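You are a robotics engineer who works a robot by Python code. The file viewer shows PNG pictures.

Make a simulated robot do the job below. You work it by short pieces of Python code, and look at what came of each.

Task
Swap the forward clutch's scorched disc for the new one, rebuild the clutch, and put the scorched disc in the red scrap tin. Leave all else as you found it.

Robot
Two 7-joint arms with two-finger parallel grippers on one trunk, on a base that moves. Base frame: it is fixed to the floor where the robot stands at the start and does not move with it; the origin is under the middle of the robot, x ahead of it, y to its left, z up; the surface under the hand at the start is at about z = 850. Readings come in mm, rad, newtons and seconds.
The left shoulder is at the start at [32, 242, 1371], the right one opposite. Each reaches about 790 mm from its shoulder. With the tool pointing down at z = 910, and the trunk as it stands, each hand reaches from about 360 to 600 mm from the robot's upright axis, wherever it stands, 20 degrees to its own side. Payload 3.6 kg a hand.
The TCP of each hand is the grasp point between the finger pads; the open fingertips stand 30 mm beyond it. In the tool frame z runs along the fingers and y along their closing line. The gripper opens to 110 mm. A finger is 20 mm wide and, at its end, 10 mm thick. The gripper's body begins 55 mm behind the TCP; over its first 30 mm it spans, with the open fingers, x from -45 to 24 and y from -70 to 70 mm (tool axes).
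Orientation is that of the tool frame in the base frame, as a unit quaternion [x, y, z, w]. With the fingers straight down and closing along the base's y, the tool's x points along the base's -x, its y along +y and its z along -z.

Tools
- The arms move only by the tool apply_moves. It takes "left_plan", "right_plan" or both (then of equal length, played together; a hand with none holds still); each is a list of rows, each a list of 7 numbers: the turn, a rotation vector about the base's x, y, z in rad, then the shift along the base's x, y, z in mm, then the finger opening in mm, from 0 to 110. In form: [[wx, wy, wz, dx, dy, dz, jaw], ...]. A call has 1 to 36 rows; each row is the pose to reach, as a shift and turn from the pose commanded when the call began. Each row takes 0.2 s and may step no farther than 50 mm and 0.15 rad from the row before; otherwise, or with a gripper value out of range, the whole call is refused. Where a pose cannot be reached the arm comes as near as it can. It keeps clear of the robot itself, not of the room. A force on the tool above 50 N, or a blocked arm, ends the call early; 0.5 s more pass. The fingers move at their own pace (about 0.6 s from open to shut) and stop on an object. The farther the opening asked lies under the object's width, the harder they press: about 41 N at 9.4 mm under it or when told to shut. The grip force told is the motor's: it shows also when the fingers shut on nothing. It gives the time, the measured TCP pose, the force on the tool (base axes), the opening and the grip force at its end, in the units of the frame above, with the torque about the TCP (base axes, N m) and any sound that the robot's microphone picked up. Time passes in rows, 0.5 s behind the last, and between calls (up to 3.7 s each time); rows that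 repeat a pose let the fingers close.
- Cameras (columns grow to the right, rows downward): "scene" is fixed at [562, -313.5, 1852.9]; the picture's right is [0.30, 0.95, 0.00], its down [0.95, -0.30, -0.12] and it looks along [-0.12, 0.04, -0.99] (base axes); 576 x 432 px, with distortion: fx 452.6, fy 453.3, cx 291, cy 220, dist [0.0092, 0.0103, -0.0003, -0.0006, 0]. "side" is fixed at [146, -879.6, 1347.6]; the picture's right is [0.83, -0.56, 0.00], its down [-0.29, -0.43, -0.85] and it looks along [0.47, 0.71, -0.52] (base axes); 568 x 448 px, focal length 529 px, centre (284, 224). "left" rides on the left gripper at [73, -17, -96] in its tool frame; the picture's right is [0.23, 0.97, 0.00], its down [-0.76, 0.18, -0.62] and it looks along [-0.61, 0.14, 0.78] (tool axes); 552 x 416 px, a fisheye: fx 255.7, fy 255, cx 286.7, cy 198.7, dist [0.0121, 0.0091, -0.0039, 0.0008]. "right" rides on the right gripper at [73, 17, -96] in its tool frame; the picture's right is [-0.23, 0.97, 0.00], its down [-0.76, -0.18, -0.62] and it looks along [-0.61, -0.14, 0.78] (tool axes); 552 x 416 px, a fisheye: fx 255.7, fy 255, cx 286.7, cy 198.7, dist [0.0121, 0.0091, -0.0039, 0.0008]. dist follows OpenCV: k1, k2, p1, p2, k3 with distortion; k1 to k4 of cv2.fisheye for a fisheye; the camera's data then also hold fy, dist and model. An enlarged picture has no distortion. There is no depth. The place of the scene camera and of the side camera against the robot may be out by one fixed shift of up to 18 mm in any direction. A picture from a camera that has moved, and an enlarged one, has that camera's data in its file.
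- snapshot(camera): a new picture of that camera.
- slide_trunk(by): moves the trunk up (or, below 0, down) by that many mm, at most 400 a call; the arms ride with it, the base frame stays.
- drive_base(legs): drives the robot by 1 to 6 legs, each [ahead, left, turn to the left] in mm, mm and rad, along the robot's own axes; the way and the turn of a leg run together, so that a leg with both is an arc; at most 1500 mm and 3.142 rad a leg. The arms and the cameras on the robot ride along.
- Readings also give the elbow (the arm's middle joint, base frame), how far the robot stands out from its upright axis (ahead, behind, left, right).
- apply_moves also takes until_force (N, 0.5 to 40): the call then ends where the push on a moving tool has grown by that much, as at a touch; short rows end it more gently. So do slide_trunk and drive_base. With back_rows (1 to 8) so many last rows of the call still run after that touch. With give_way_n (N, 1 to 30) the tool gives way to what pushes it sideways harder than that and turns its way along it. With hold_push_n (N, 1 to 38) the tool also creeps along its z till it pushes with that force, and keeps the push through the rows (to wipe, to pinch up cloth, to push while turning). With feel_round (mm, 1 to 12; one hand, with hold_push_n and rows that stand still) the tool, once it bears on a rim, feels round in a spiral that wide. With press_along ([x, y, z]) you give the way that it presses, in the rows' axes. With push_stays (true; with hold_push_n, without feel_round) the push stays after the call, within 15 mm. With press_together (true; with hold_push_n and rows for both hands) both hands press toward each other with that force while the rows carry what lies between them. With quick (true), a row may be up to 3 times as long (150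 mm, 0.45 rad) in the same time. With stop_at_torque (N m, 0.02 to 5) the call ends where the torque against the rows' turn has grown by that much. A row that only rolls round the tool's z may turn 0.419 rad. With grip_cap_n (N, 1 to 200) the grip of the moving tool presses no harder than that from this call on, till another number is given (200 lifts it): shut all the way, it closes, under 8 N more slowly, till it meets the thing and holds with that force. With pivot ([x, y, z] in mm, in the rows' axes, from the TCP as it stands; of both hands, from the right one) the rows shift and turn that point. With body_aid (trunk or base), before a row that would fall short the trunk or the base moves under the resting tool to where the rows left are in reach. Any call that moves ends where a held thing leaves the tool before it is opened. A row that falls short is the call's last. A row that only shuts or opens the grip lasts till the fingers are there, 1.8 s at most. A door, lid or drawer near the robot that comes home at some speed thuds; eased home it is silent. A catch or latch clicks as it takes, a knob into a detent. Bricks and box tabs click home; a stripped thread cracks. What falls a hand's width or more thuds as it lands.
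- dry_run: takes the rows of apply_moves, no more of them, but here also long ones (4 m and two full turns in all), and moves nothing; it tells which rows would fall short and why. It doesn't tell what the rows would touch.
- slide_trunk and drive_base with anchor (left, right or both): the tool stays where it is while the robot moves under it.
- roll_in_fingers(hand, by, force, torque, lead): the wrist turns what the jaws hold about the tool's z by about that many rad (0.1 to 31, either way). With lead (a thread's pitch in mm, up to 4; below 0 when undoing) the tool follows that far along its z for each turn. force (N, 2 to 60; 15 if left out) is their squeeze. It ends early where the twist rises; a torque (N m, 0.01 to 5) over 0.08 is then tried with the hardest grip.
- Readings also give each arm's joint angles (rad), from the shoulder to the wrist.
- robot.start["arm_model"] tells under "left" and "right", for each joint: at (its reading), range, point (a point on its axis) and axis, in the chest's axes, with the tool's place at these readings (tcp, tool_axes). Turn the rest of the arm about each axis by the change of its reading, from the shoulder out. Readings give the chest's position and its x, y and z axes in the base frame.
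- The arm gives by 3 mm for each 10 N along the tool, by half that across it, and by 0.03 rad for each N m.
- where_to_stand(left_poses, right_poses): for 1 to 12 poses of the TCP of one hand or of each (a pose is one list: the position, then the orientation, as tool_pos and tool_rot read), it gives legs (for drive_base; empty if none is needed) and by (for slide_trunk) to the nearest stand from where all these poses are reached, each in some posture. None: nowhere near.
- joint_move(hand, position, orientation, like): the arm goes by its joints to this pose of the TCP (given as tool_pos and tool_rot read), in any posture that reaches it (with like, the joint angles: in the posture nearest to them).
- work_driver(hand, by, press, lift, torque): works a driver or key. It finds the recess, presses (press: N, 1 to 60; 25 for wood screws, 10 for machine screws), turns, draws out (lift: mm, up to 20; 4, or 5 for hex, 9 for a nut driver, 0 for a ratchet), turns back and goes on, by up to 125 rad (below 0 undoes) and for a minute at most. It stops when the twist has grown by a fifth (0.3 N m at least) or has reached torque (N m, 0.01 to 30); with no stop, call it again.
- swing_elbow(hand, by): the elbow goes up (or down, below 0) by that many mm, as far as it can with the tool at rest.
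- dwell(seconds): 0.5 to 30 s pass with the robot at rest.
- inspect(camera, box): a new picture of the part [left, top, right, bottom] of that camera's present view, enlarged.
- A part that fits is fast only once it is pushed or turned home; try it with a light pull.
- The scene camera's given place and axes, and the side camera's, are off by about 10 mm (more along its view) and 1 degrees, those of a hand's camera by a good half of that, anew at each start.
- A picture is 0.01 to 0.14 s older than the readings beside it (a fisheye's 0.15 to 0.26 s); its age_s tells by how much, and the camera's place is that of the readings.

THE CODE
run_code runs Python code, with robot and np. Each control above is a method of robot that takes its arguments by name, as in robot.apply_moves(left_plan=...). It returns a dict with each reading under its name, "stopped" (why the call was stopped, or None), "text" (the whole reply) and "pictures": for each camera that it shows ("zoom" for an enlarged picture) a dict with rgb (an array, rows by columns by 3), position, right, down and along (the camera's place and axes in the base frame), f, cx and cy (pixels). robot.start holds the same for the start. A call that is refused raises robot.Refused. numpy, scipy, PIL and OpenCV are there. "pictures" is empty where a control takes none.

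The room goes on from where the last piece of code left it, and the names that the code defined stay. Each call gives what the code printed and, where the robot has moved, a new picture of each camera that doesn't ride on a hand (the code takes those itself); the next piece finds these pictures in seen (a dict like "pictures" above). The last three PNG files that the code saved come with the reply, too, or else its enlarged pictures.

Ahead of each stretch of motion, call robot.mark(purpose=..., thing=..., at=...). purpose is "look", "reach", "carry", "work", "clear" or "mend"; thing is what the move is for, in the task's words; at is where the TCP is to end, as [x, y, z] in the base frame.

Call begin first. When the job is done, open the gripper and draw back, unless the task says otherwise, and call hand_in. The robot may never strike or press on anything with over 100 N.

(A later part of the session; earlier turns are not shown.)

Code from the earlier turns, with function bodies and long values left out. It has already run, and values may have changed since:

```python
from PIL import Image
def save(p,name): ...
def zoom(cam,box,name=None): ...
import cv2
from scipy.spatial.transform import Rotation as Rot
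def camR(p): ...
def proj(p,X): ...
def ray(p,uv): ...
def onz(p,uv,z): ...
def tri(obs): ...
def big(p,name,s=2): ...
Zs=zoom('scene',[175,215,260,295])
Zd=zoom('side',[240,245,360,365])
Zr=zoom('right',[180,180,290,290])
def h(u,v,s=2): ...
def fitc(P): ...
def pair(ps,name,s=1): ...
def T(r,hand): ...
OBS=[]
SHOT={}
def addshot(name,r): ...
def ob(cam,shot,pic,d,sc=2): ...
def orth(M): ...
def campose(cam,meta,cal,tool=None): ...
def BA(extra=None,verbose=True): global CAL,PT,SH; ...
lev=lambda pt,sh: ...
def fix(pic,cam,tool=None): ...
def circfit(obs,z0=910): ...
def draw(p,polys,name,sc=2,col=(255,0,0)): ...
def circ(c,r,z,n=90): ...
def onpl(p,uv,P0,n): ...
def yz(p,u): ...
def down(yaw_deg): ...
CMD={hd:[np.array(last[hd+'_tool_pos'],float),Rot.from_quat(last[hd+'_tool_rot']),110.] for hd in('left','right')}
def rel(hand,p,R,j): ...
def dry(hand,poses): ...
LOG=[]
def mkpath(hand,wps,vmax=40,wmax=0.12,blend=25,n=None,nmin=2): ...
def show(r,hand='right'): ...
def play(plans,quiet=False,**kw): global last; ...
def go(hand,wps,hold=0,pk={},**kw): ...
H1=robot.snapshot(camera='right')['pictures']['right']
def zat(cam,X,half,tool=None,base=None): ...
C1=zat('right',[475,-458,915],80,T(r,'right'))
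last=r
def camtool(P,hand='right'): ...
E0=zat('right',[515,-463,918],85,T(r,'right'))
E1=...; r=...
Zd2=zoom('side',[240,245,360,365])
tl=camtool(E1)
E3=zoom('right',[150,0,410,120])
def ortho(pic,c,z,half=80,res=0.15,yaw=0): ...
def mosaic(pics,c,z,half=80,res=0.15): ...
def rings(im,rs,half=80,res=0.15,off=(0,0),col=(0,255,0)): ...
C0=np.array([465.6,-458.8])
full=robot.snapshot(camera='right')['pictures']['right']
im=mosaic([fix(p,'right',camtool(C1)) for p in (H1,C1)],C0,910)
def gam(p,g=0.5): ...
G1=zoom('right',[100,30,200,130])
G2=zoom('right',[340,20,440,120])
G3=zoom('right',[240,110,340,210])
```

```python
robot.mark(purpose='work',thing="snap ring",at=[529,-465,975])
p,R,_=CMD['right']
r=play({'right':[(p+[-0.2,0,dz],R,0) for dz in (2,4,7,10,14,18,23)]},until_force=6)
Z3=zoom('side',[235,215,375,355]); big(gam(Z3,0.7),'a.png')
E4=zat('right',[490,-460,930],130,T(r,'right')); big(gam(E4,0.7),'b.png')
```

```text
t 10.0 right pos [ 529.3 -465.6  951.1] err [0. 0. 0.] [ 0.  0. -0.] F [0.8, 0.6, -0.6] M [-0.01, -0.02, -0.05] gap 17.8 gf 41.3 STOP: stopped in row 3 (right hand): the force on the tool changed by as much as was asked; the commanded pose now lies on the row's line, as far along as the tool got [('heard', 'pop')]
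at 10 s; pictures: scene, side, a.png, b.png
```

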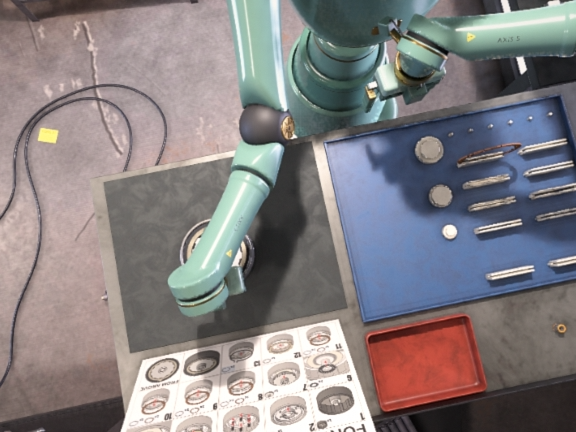

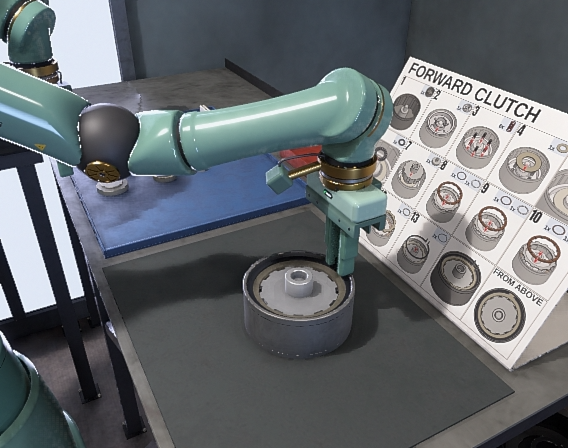

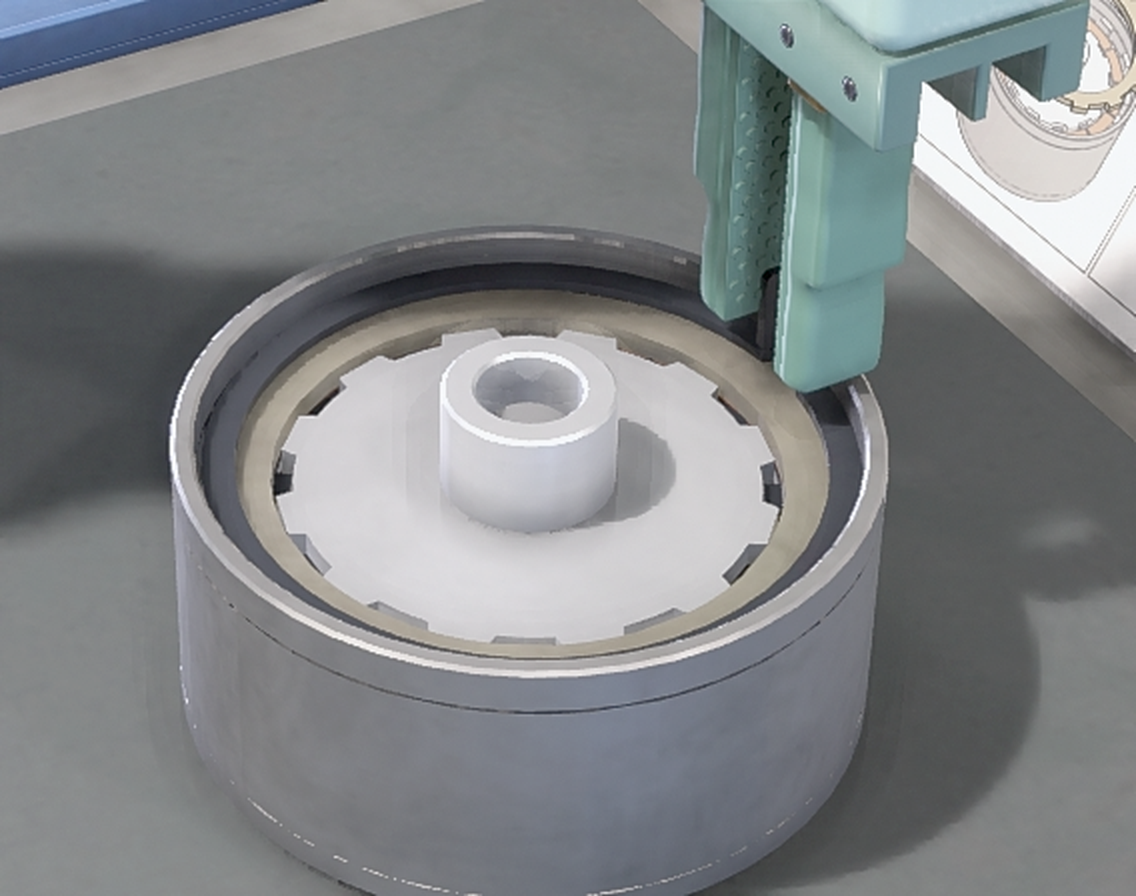

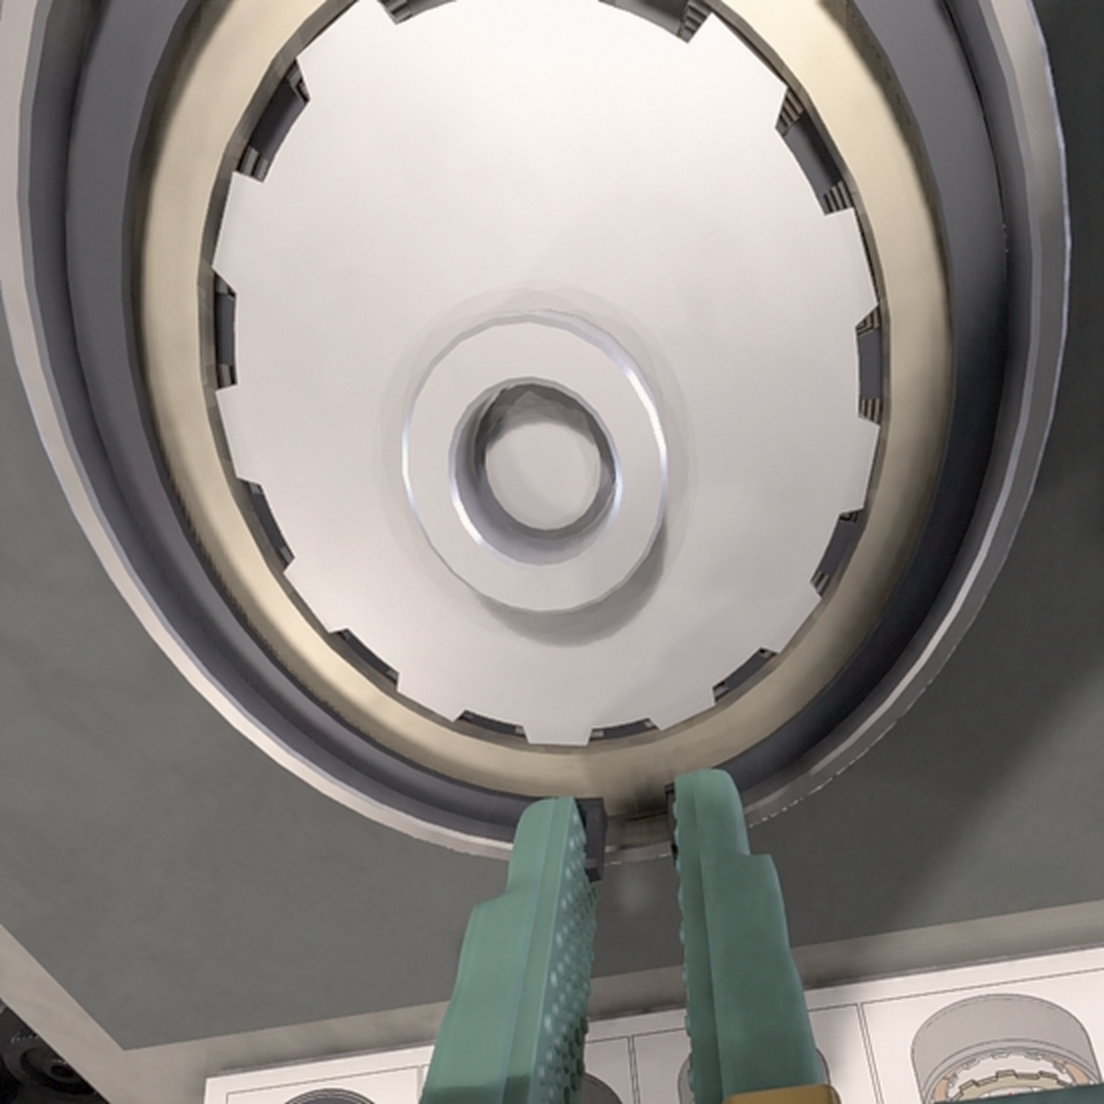

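```python
p,R,_=CMD['right']
r=play({'right':[(p+[0,0,dz],R,0) for dz in (2,4,7,10,14,18,23)]},until_force=10)
Z3=zoom('side',[235,215,375,355]); big(gam(Z3,0.7),'a.png')
E4=zat('right',[490,-460,930],130,T(r,'right')); big(gam(E4,0.7),'b.png')
```

```text
t 11.9 right pos [ 528.  -464.3  974.1] err [-1.3  1.3  0. ] [0.01 0.11 0.  ] F [0.2, 0.1, -1.1] M [0.01, -0.03, 0.01] gap 17.8 gf 40.7 STOP: None []
at 12 s; pictures: scene, side, a.png, b.png
```

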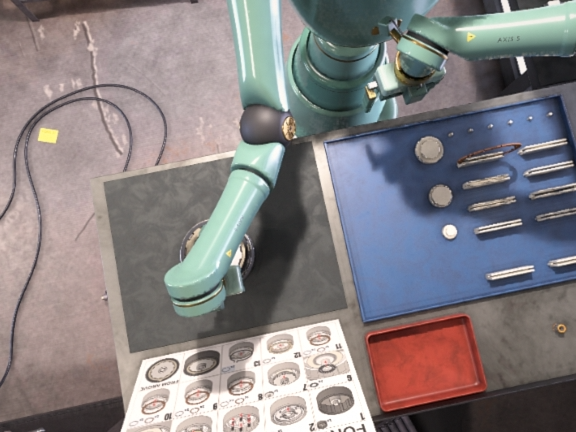

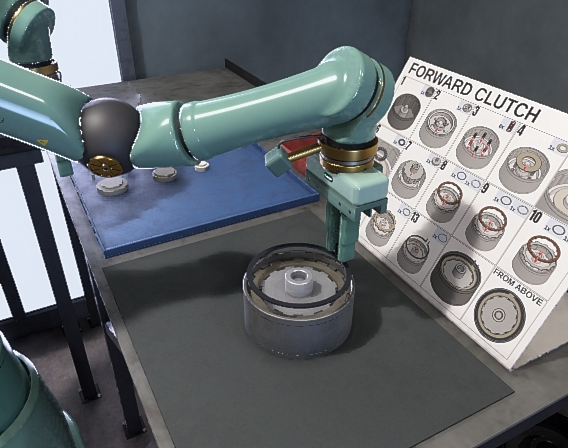

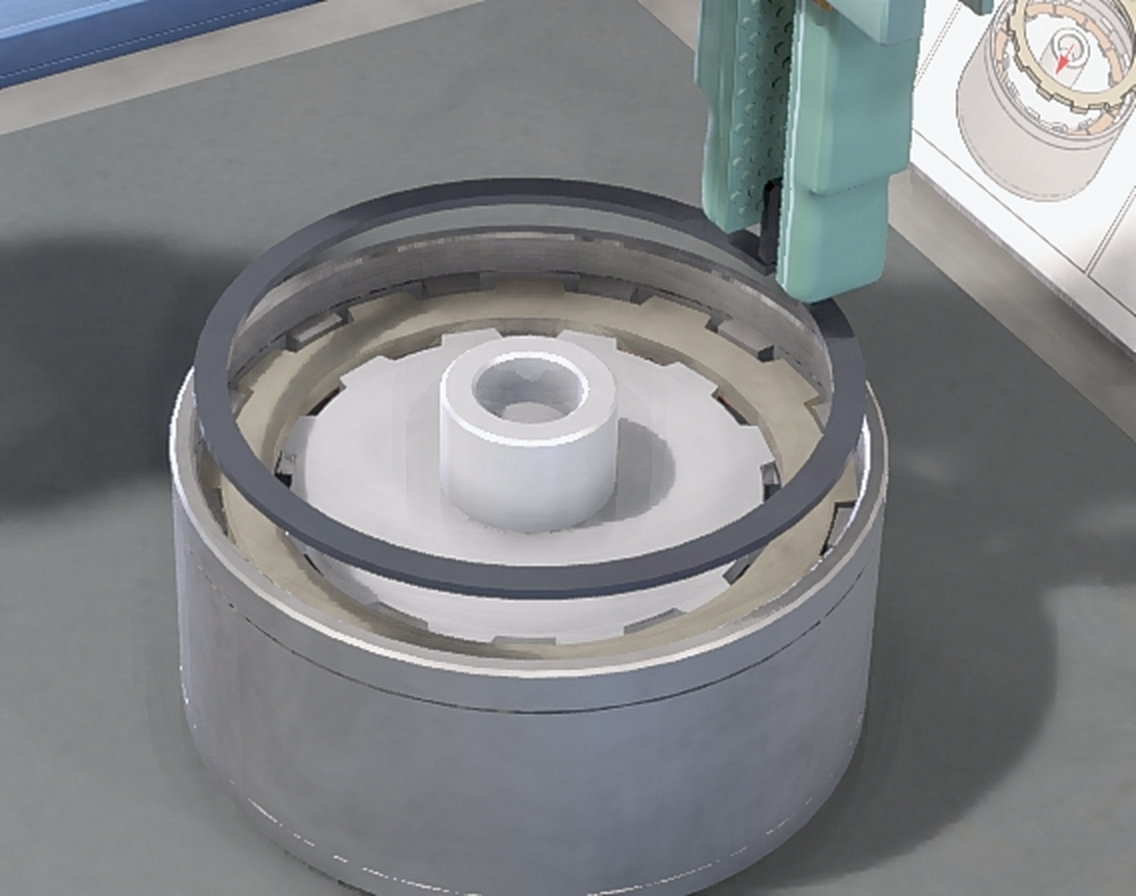

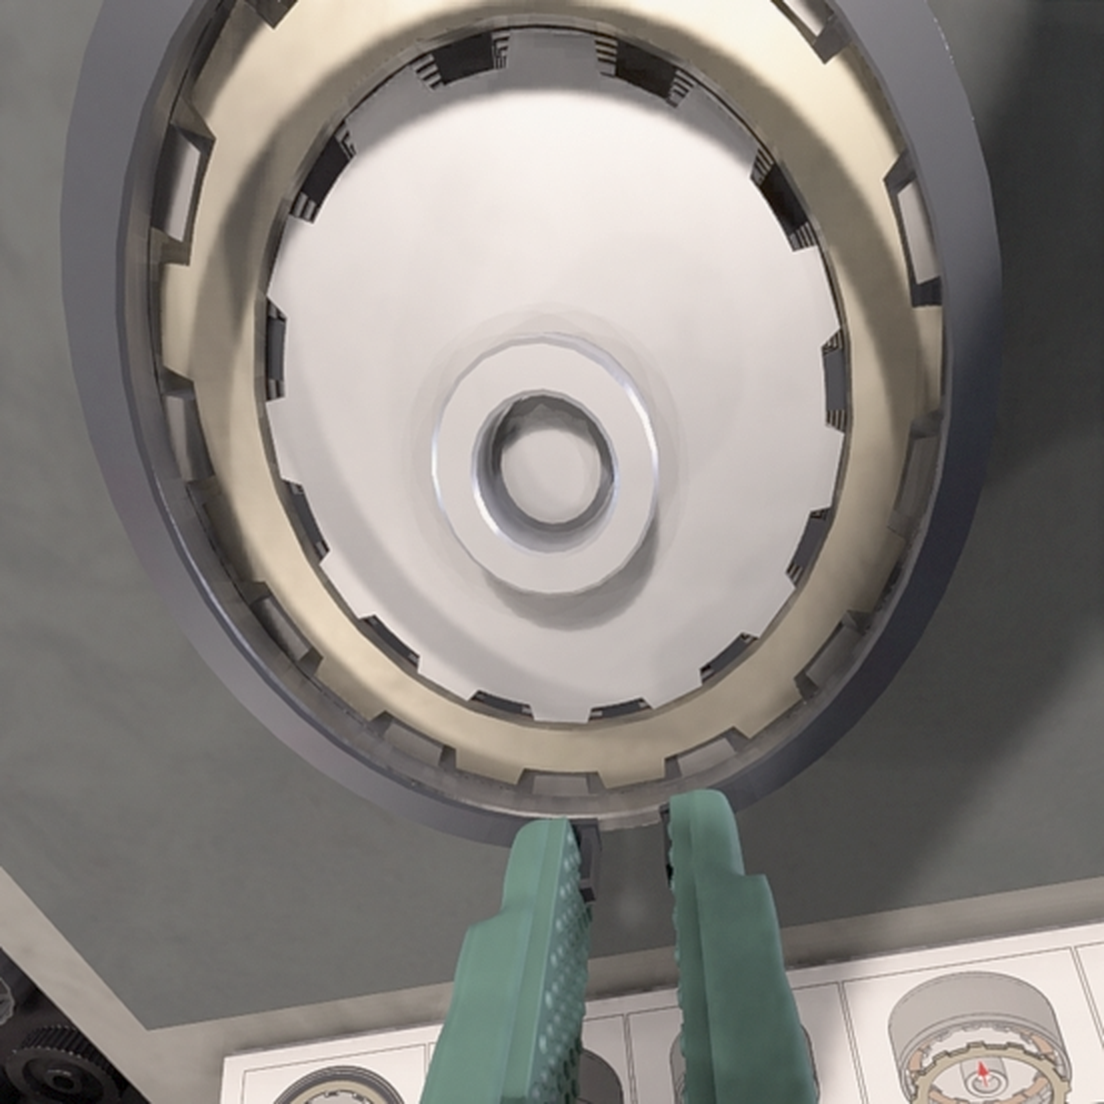

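```python
robot.mark(purpose='carry',thing="snap ring",at=[435,-306,894])
R=CMD['right'][1]
r=go('right',[([529,-465,1003],R,0),([437,-310,1003],R,0),([435,-306,903],R,0)],pk=dict(vmax=35,blend=20))
print(r['right_elbow'])
r=play({'right':[([435,-306,z],R,0) for z in (900,897,895,893,891,889)]},until_force=3)
Z3=zat('side',[380,-300,870],70); big(gam(Z3,0.7),'a.png')
```

```text
t 15.4 right pos [ 434.6 -304.3  903.2] err [-0.4  1.7  0.2] [0.01 0.11 0.11] F [0.0, 0.6, -0.3] M [0.0, 0.0, -0.05] gap 17.8 gf 41.5 STOP: None []
[160.8, -364.5, 1006.9]
t 17.0 right pos [ 434.7 -305.7  894.7] err [0. 0. 0.] [ 0.  0. -0.] F [0.3, 0.1, -1.3] M [0.0, -0.04, 0.02] gap 17.8 gf 41.2 STOP: stopped in row 6 (right hand): the force on the tool changed by as much as was asked; the commanded pose now lies on the row's line, as far along as the tool got []
at 17 s; pictures: scene, side, a.png
```

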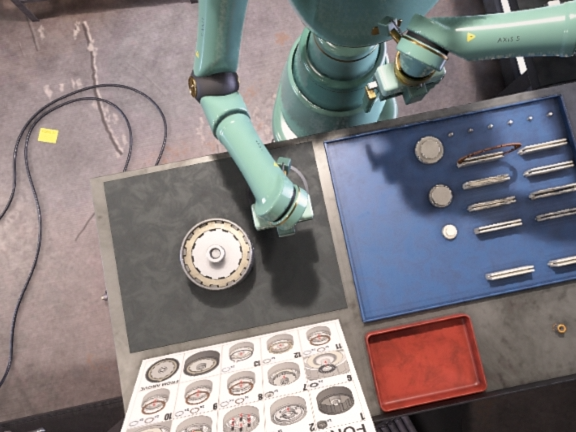

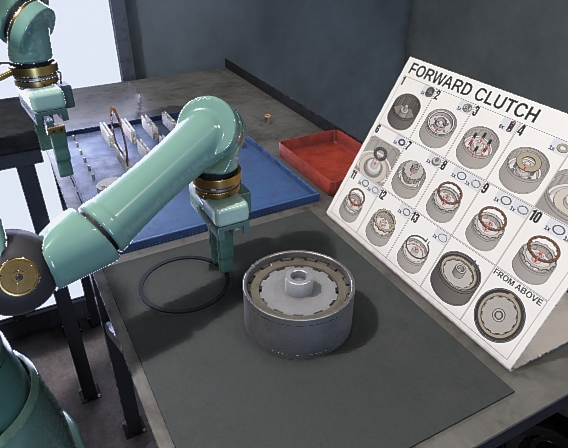

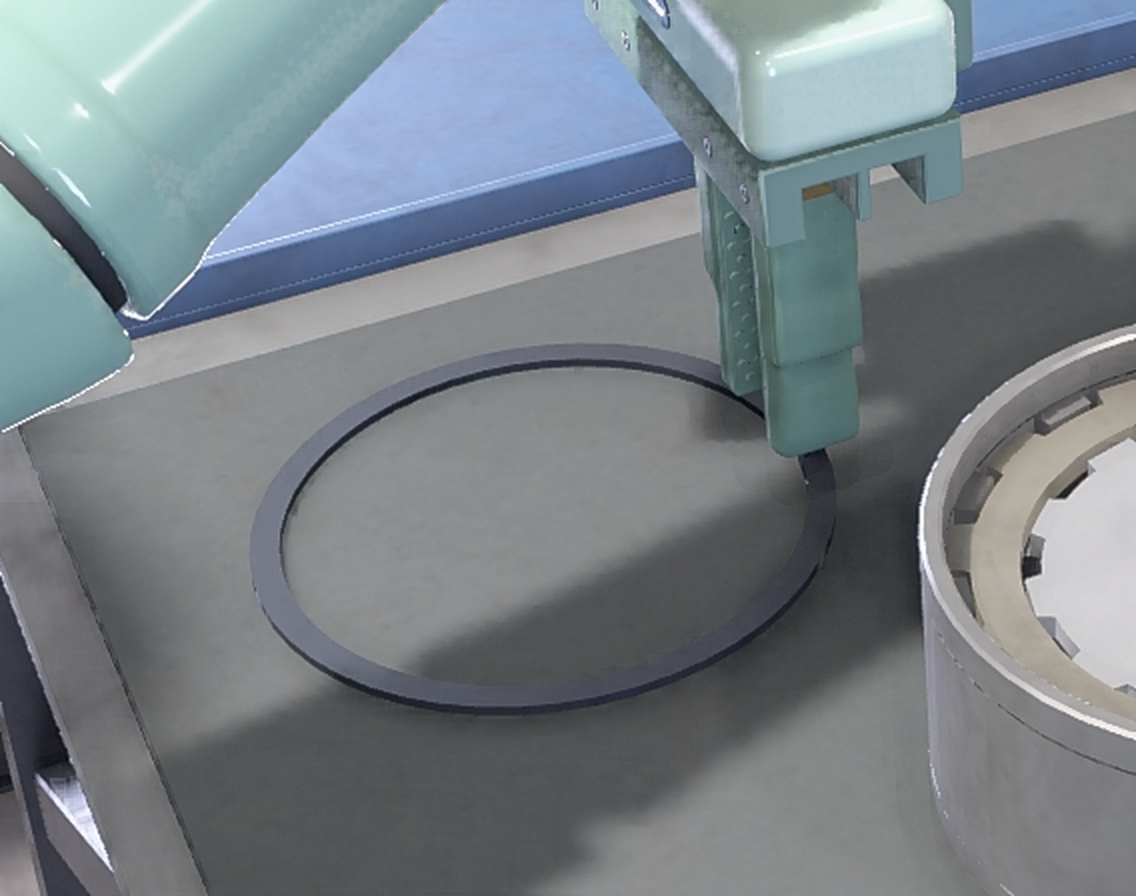

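```python
S_ring=zoom('scene',[175,215,260,295]); big(gam(S_ring,0.7),'a.png')
RINGPOSE=(CMD['right'][0].copy(),CMD['right'][1])
robot.mark(purpose='clear',thing="snap ring",at=[435,-306,985])
p,R,_=CMD['right']
r=play({'right':[(p,R,24),(p,R,32),(p+[0,0,8],R,34)]},quiet=True)
robot.mark(purpose='reach',thing="clutch hub",at=[465.6,-458.8,940])
R=down(-5.9)
r=go('right',[([436,-310,990],R,40),([465.6,-450,990],R,56),([465.6,-458.8,968],R,56)],pk=dict(vmax=38,blend=20))
F1=zat('right',[466,-458.8,915],110,T(r,'right')); big(gam(F1,0.8),'b.png')
Z3=zoom('side',[235,215,375,355]); big(gam(Z3,0.7),'c.png')
```

```text
t 21.8 right pos [ 464.2 -458.8  966. ] err [-1.4 -0.  -2. ] [ 0.11 -0.12  0.17] F [0.1, -0.1, -0.6] M [0.02, -0.02, 0.03] gap 56.0 gf 0.1 STOP: None []
at 22 s; pictures: scene, side, a.png, b.png, c.png
```

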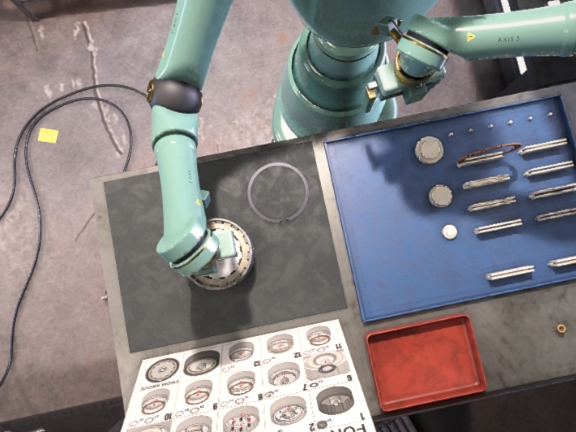

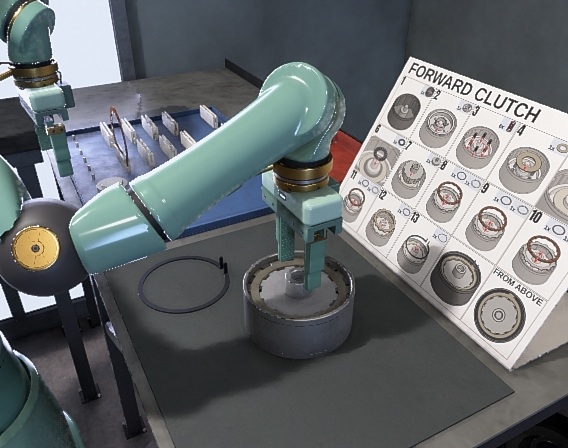

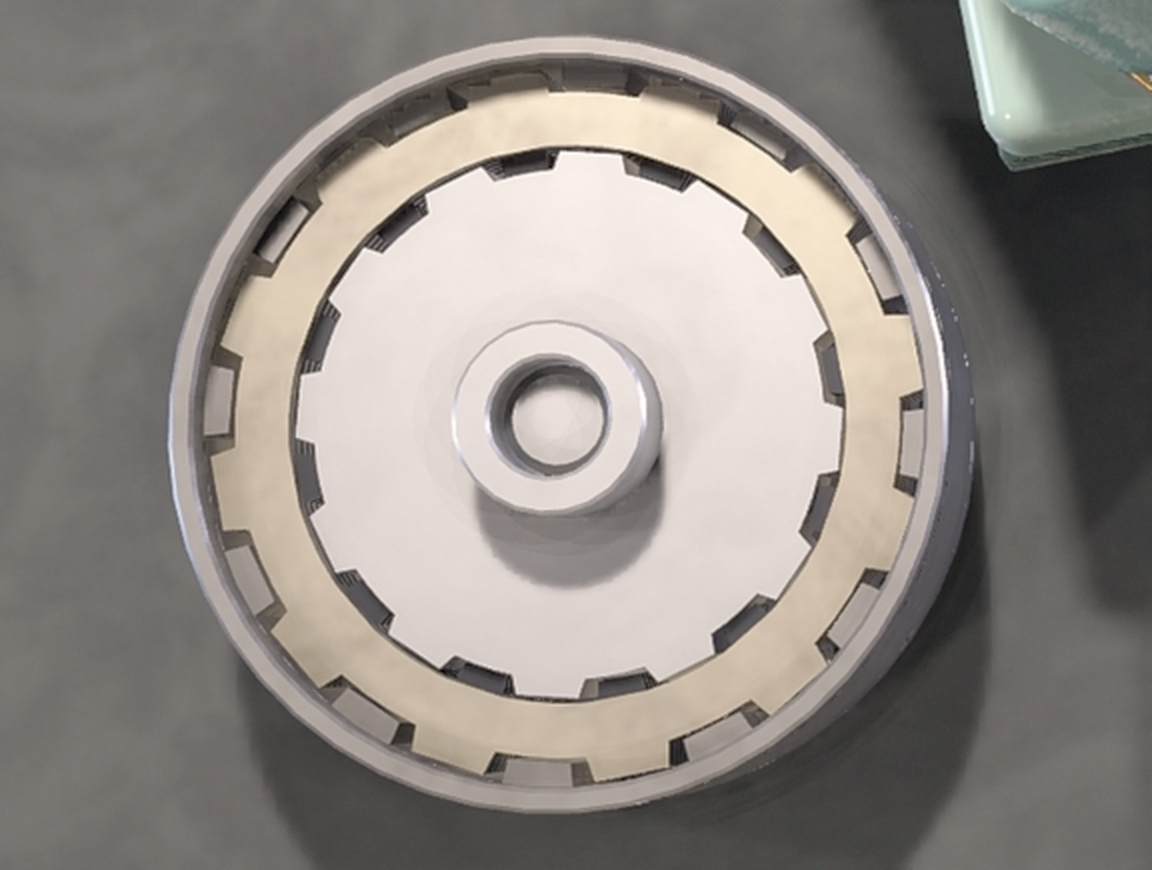

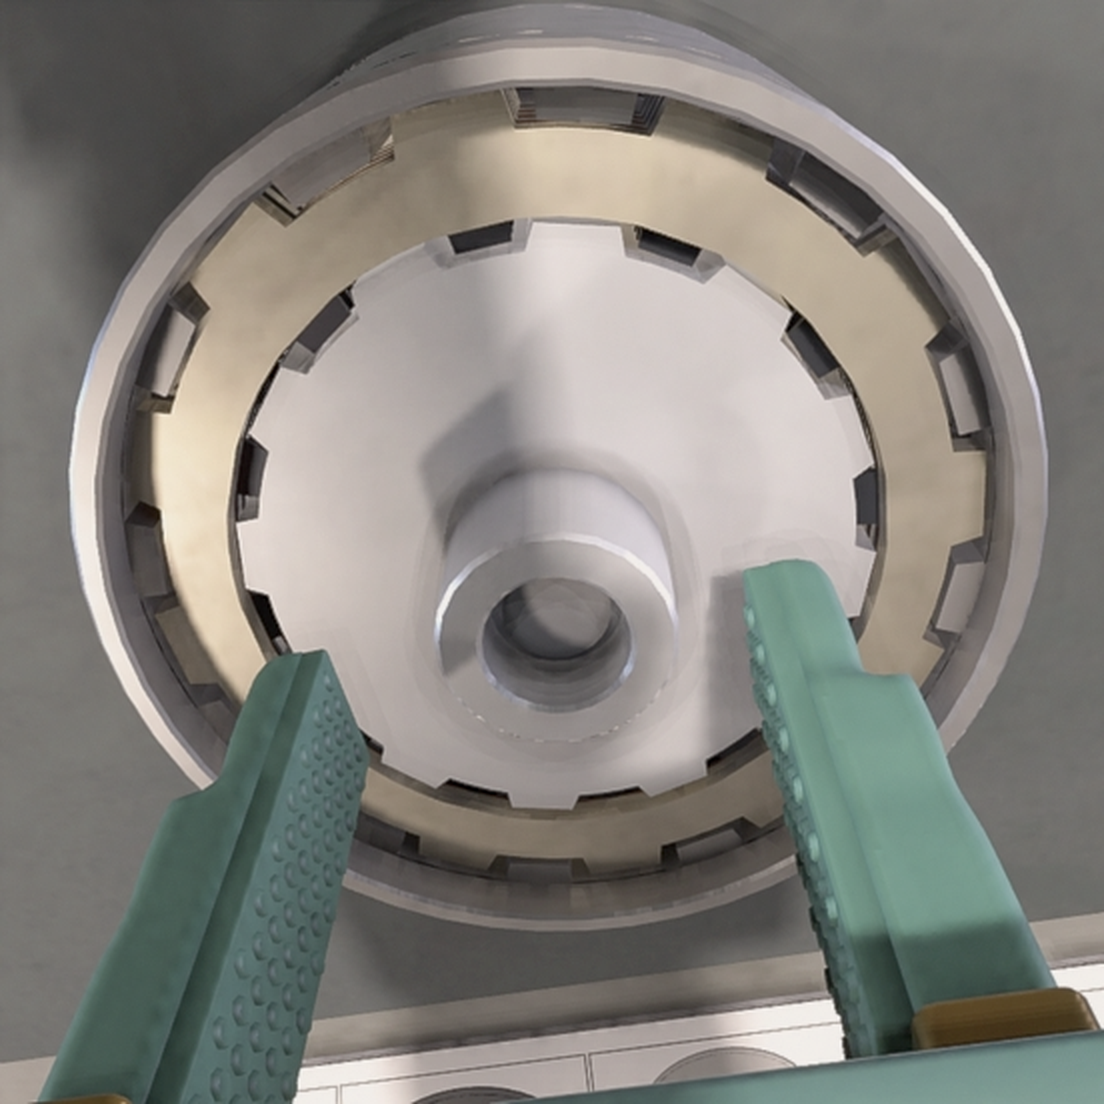

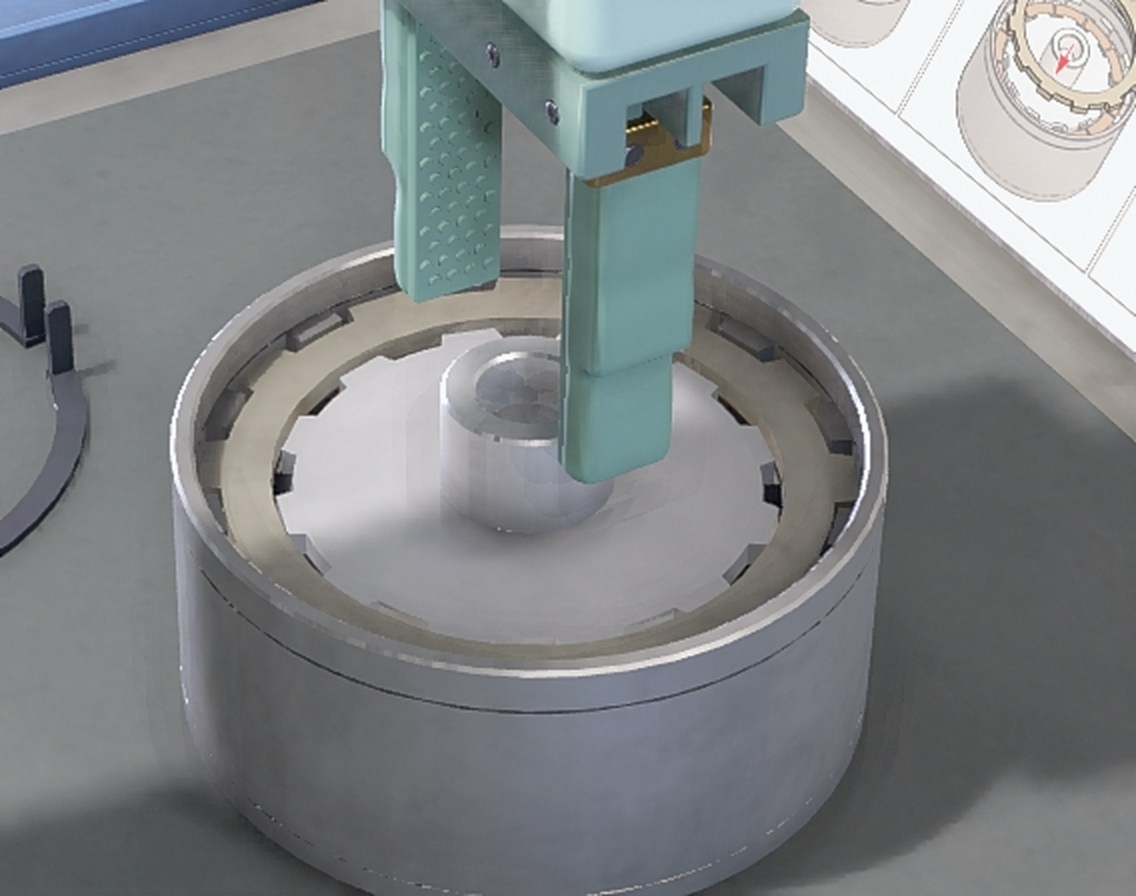

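```python
addshot('s3',r); SHOT['s3']['right']=camtool(F1); print(SHOT['s3']['right'][0].round(1))
ob('right','s3',F1,{'n1':(574,809),'n2':(513,807),('f','right',1,-28):(327,650),('f','right',-1,-28):(369,749),('f','right',1,28):(743,570),'n3':(535,222),'n4':(621,225)})
ob('side','s3',Z3,{('f','right',1,28):(416,303),('f','right',-1,28):(500,281)})
ob('scene','s0',Zs,{'n3':(560,151),'n4':(623,155)}); ob('right','s1',C1,{'n3':(516,97),'n4':(595,100)}); ob('right','s0',Zr,{'n3':(541,381),'n4':(622,390)})
OBS[:]=[o for o in OBS if not(o[4]=='boss' and o[0] in('right','left'))]
lev2=lambda pt,sh:lev(pt,sh)+[(pt[a][2]-pt['n1'][2])/0.25 for a in('n2','n3','n4')]+[(pt['mat1'][2]-850.5)/1]
BA(lev2)
P=np.array([PT[k] for k in('n1','n2','n3','n4')]); print('hub centre',P.mean(0).round(2),np.linalg.norm(P[:,:2]-P[:,:2].mean(0),axis=1))
```

```text
[ 464.7 -460.5  965.5]
right s0 ('f', 'right', -1, 55) 1.29
side s1 ('f', 'right', 1, 17.8) 0.75
right s3 ('f', 'right', -1, -28) 1.21
side s3 ('f', 'right', 1, 28) 0.73
side s3 ('f', 'right', -1, 28) 1.06
right s0 n4 0.99
cost 50.5 finger [ 9.64 29.93  0.99]
scene [ -2.6 -11.  -15.9] [-0.28  0.2  -0.39]
side [ -1.4 -12.6   1.5] [ 0.89 -0.59 -0.16]
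left [-1.9  4.7  6.1] [-0.23  0.22  0.37]
right [6.3 2.4 0.7] [0.14 0.28 0.88]
boss [ 465.9 -458.9  928.6]
earL [ 530.1 -457.3  930.2]
earR [ 528.3 -473.7  930.2]
mat1 [ 283.5 -191.8  850.7]
n1 [ 515.1 -471.3  906.5]
n2 [ 511.  -482.6  906.5]
n3 [ 416.  -445.9  906.6]
n4 [ 420.2 -434.7  906.6]
p1 [384.2  48.5 865.4]
p2 [488.7  37.  865.4]
p3 [568.6  28.4 865.4]
pin1 [366.  106.6 861.9]
pin2 [370.7 151.5 861.9]
('s0', 'left') [ 0.1 -0.1  0.1] [-0.07  0.01  0.05]
('s0', 'right') [-0.7 -0.7 -0.3] [-0.07 -0.07 -0.07]
('s1', 'right') [-0.8  0.3  0.1] [ 0.07  0.17 -0.06]
('s2', 'right') [ 1.4  0.4 -0.1] [ 0.03 -0.03 -0.01]
('s3', 'right') [0.2 0.1 0.2] [-0.02 -0.05  0.01]
hub centre [ 465.55 -458.62  906.57] [51.09507073 51.37712695 51.15508392 51.29880313]
at 22 s; pictures: none, as the robot has not moved
```

```python
def play(plans,quiet=False,**kw):
    global last
    st={hd:(CMD[hd][0].copy(),CMD[hd][1]) for hd in plans}
    r=robot.apply_moves(**{hd+'_plan':[rel(hd,*q) for q in ps] for hd,ps in plans.items()},**kw); last=r; LOG.append(r)
    for hd,ps in plans.items():
        if r['stopped']:
            m=np.array(r[hd+'_tool_pos'],float); Rm=Rot.from_quat(r[hd+'_tool_rot']); pts=[st[hd]]+[(np.array(q[0],float),q[1]) for q in ps]; best=None
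            for (a,Ra),(b,Rb) in zip(pts[:-1],pts[1:]):
                for t in np.linspace(0,1,41):
                    pp=a+t*(b-a); RR=Rot.from_rotvec((Rb*Ra.inv()).as_rotvec()*t)*Ra; c=np.linalg.norm(pp-m)**2+(200*(RR*Rm.inv()).magnitude())**2
                    if best is None or c<best[0]: best=(c,pp,RR)
            CMD[hd]=[best[1],best[2],ps[-1][2]]
        else: CMD[hd]=[np.array(ps[-1][0],float),ps[-1][1],ps[-1][2]]
        if not quiet: show(r,hd)
    return r
CMD['right'][0]=np.array([464.8,-460.0,965.9])
C0=np.array([465.55,-458.6])
R=down(-5.9)
r=play({'right':[([*C0,958],R,54),([*C0,948],R,50),([*C0,941],R,46),([*C0,939.5],R,42),([*C0,939.5],R,34),([*C0,939.5],R,0)]})
F2=zat('right',[466,-458.8,912],125,T(r,'right')); big(gam(F2,0.8),'b.png'); print(camtool(F2)[0].round(1))
```

```text
t 23.7 right pos [ 466.6 -457.6  940.9] err [1.1 1.  1.4] [0.12 0.11 0.06] F [0.2, -3.7, -0.1] M [0.02, -0.03, -0.01] gap 35.1 gf 39.5 STOP: None []
[ 466.5 -457.1  939.9]
at 24 s; pictures: scene, side, b.png
```

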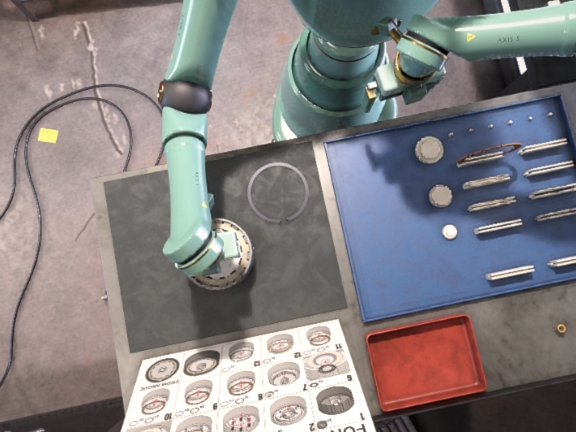

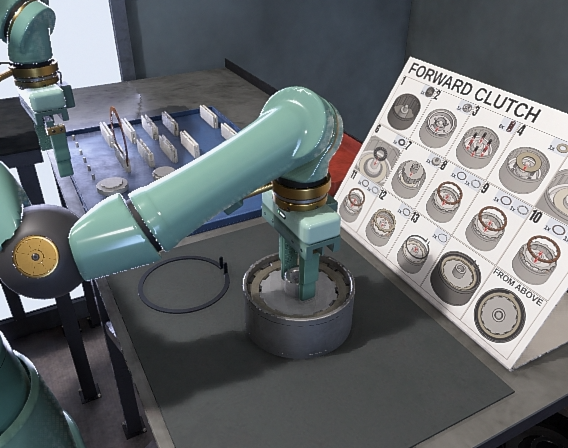

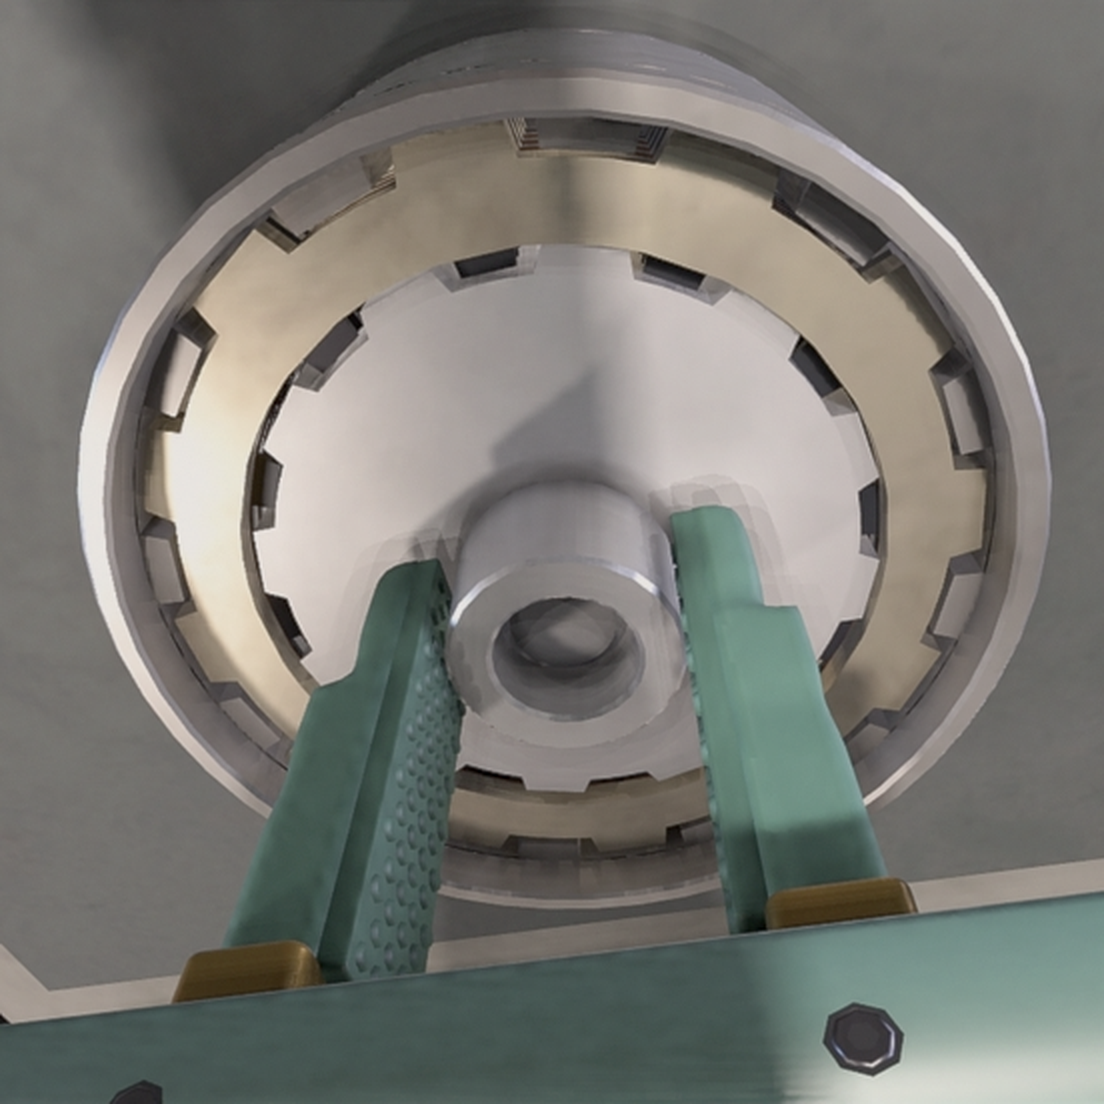

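```python
F2b=zat('right',[466,-458.8,912],125,T(r,'right')); print(camtool(F2b)[0].round(1))
robot.mark(purpose='carry',thing="clutch hub",at=[323,-576,915])
HUBXY=C0+[0,-0.5]
r=play({'right':[([*HUBXY,z],R,0) for z in (940,942,945,949,954,959,964,969,974,979,984,989,994,999,1004)]},until_force=14)
Z3=zoom('side',[235,195,375,355]); big(gam(Z3,0.7),'a.png')
F3=zat('right',[466,-458.8,925],110,T(r,'right')); big(gam(F3,0.8),'b.png')
```

```text
[ 466.5 -457.1  939.9]
t 27.1 right pos [ 466.1 -457.8 1004.4] err [0.6 1.3 0.4] [0.12 0.11 0.06] F [-0.6, 0.6, -5.9] M [-0.01, 0.01, 0.0] gap 35.1 gf 40.4 STOP: None []
at 27 s; pictures: scene, side, a.png, b.png
```

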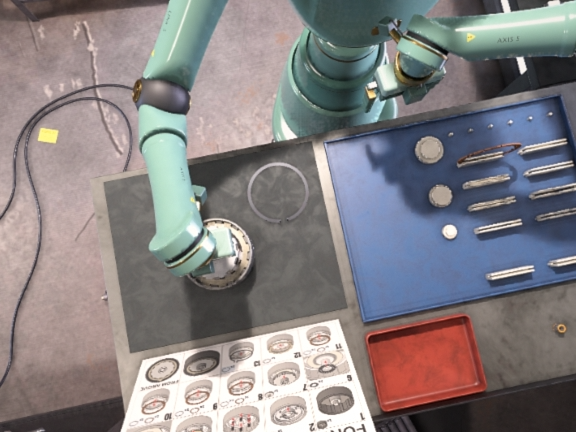

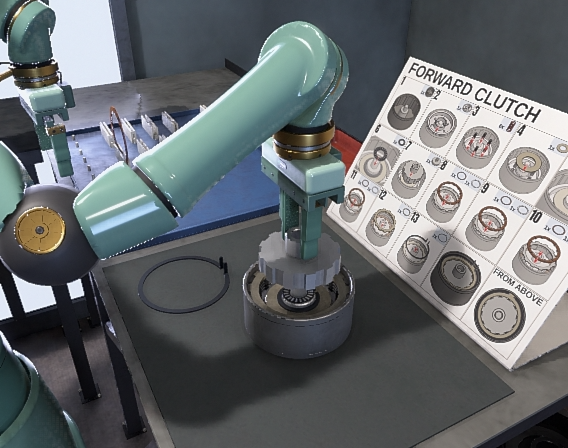

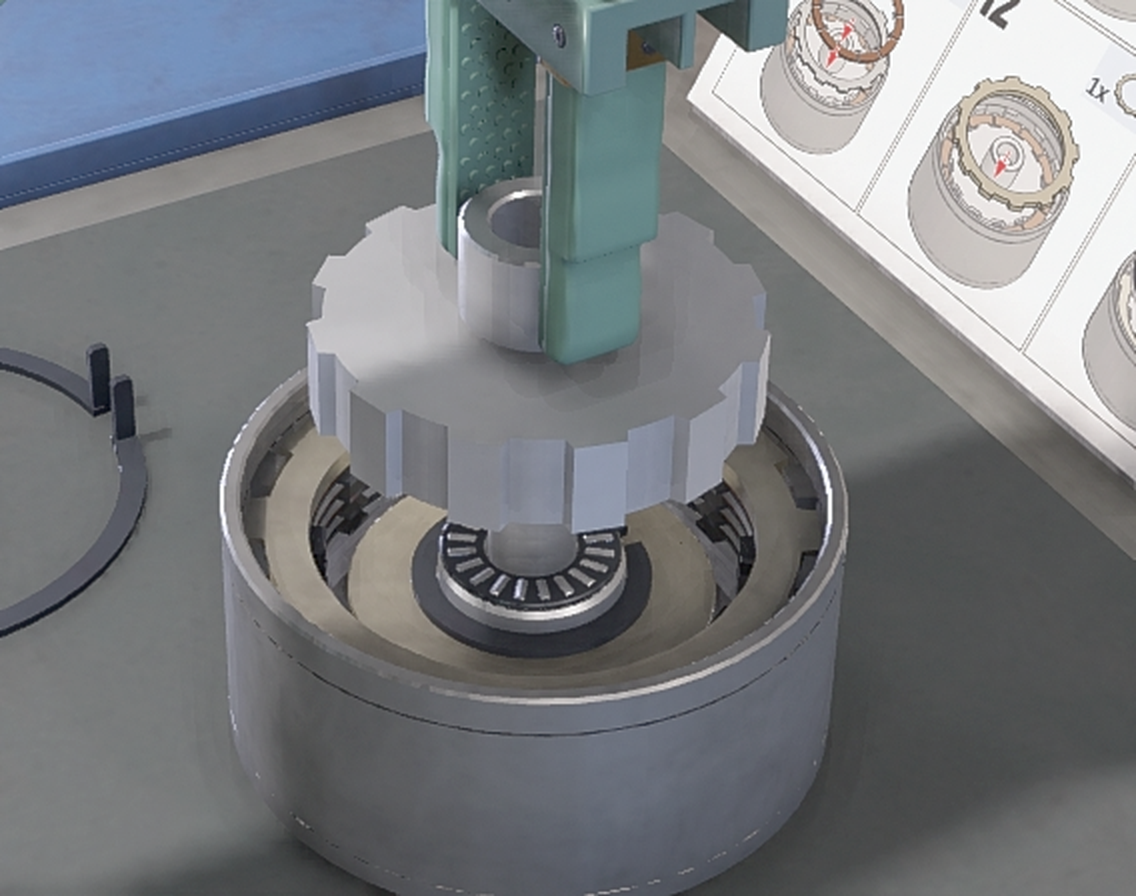

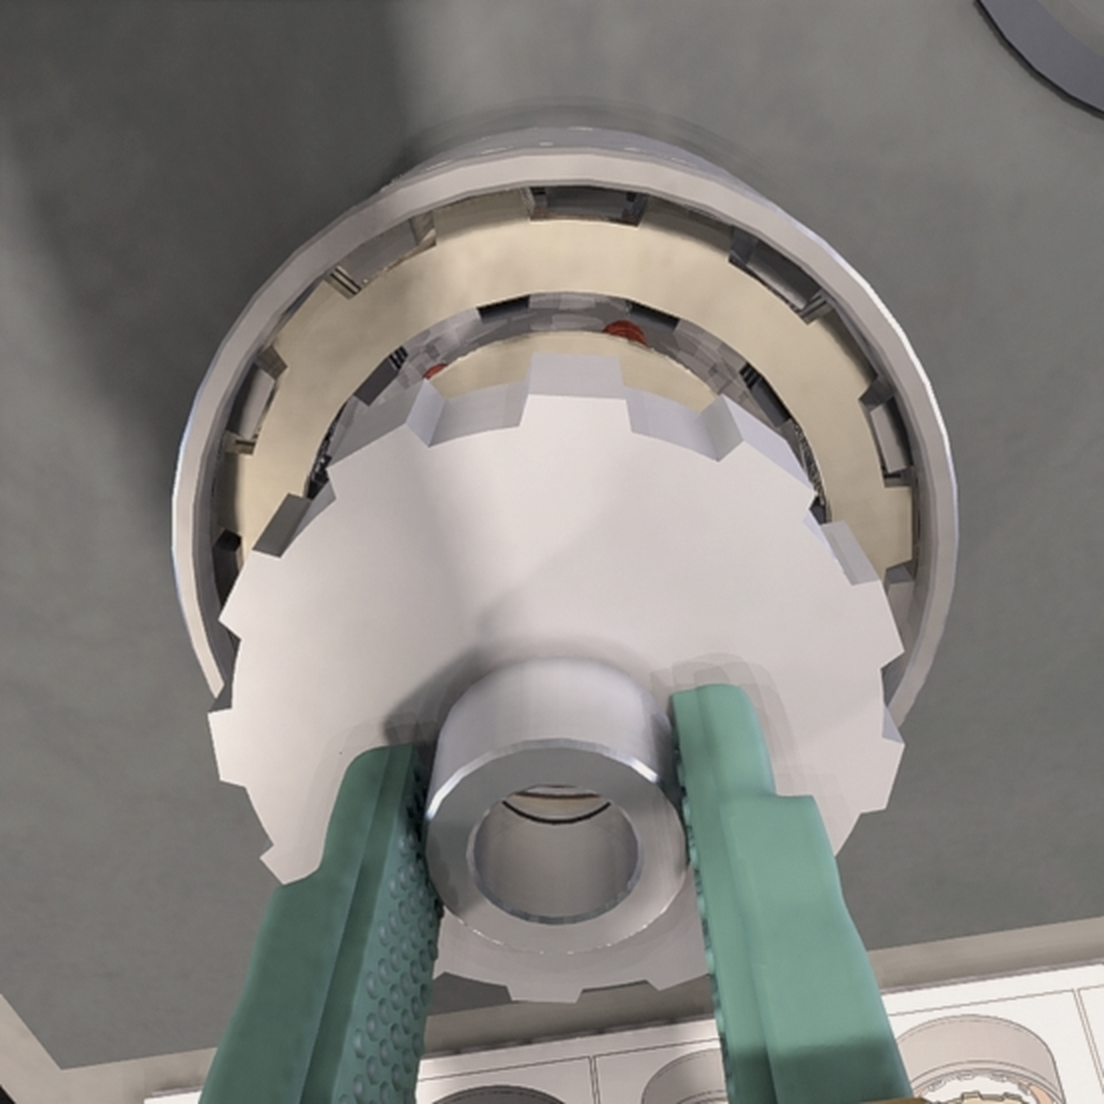

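```python
r=go('right',[([440,-480,1004],R,0),([325,-574,995],R,0),([323,-576,922],R,0)],pk=dict(vmax=35,blend=22))
print(r['right_elbow'])
r=play({'right':[([323,-576,z],R,0) for z in (918,915,912,910,908,906,904,902,900)]},until_force=7)
S1=zoom('scene',[175,215,260,295]); big(gam(S1,0.7),'a.png')
F4=zat('right',[330,-576,870],130,T(r,'right')); big(gam(F4,0.8),'b.png',1)
```

```text
t 29.5 right pos [ 323.1 -574.6  922. ] err [0.1 1.4 0. ] [0.12 0.11 0.06] F [-0.1, 0.2, -5.6] M [-0.03, 0.01, 0.01] gap 35.1 gf 40.5 STOP: None []
[83.2, -434.9, 1030.1]
t 31.4 right pos [ 322.9 -574.   910.6] err [-0.1  2.   0. ] [ 0.11 -0.01  0.06] F [-0.4, 0.8, -4.1] M [-0.03, -0.02, -0.02] gap 35.1 gf 40.5 STOP: stopped in row 7 (right hand): the force on the tool changed by as much as was asked; the commanded pose now lies on the row's line, as far along as the tool got []
at 31 s; pictures: scene, side, a.png, b.png
```

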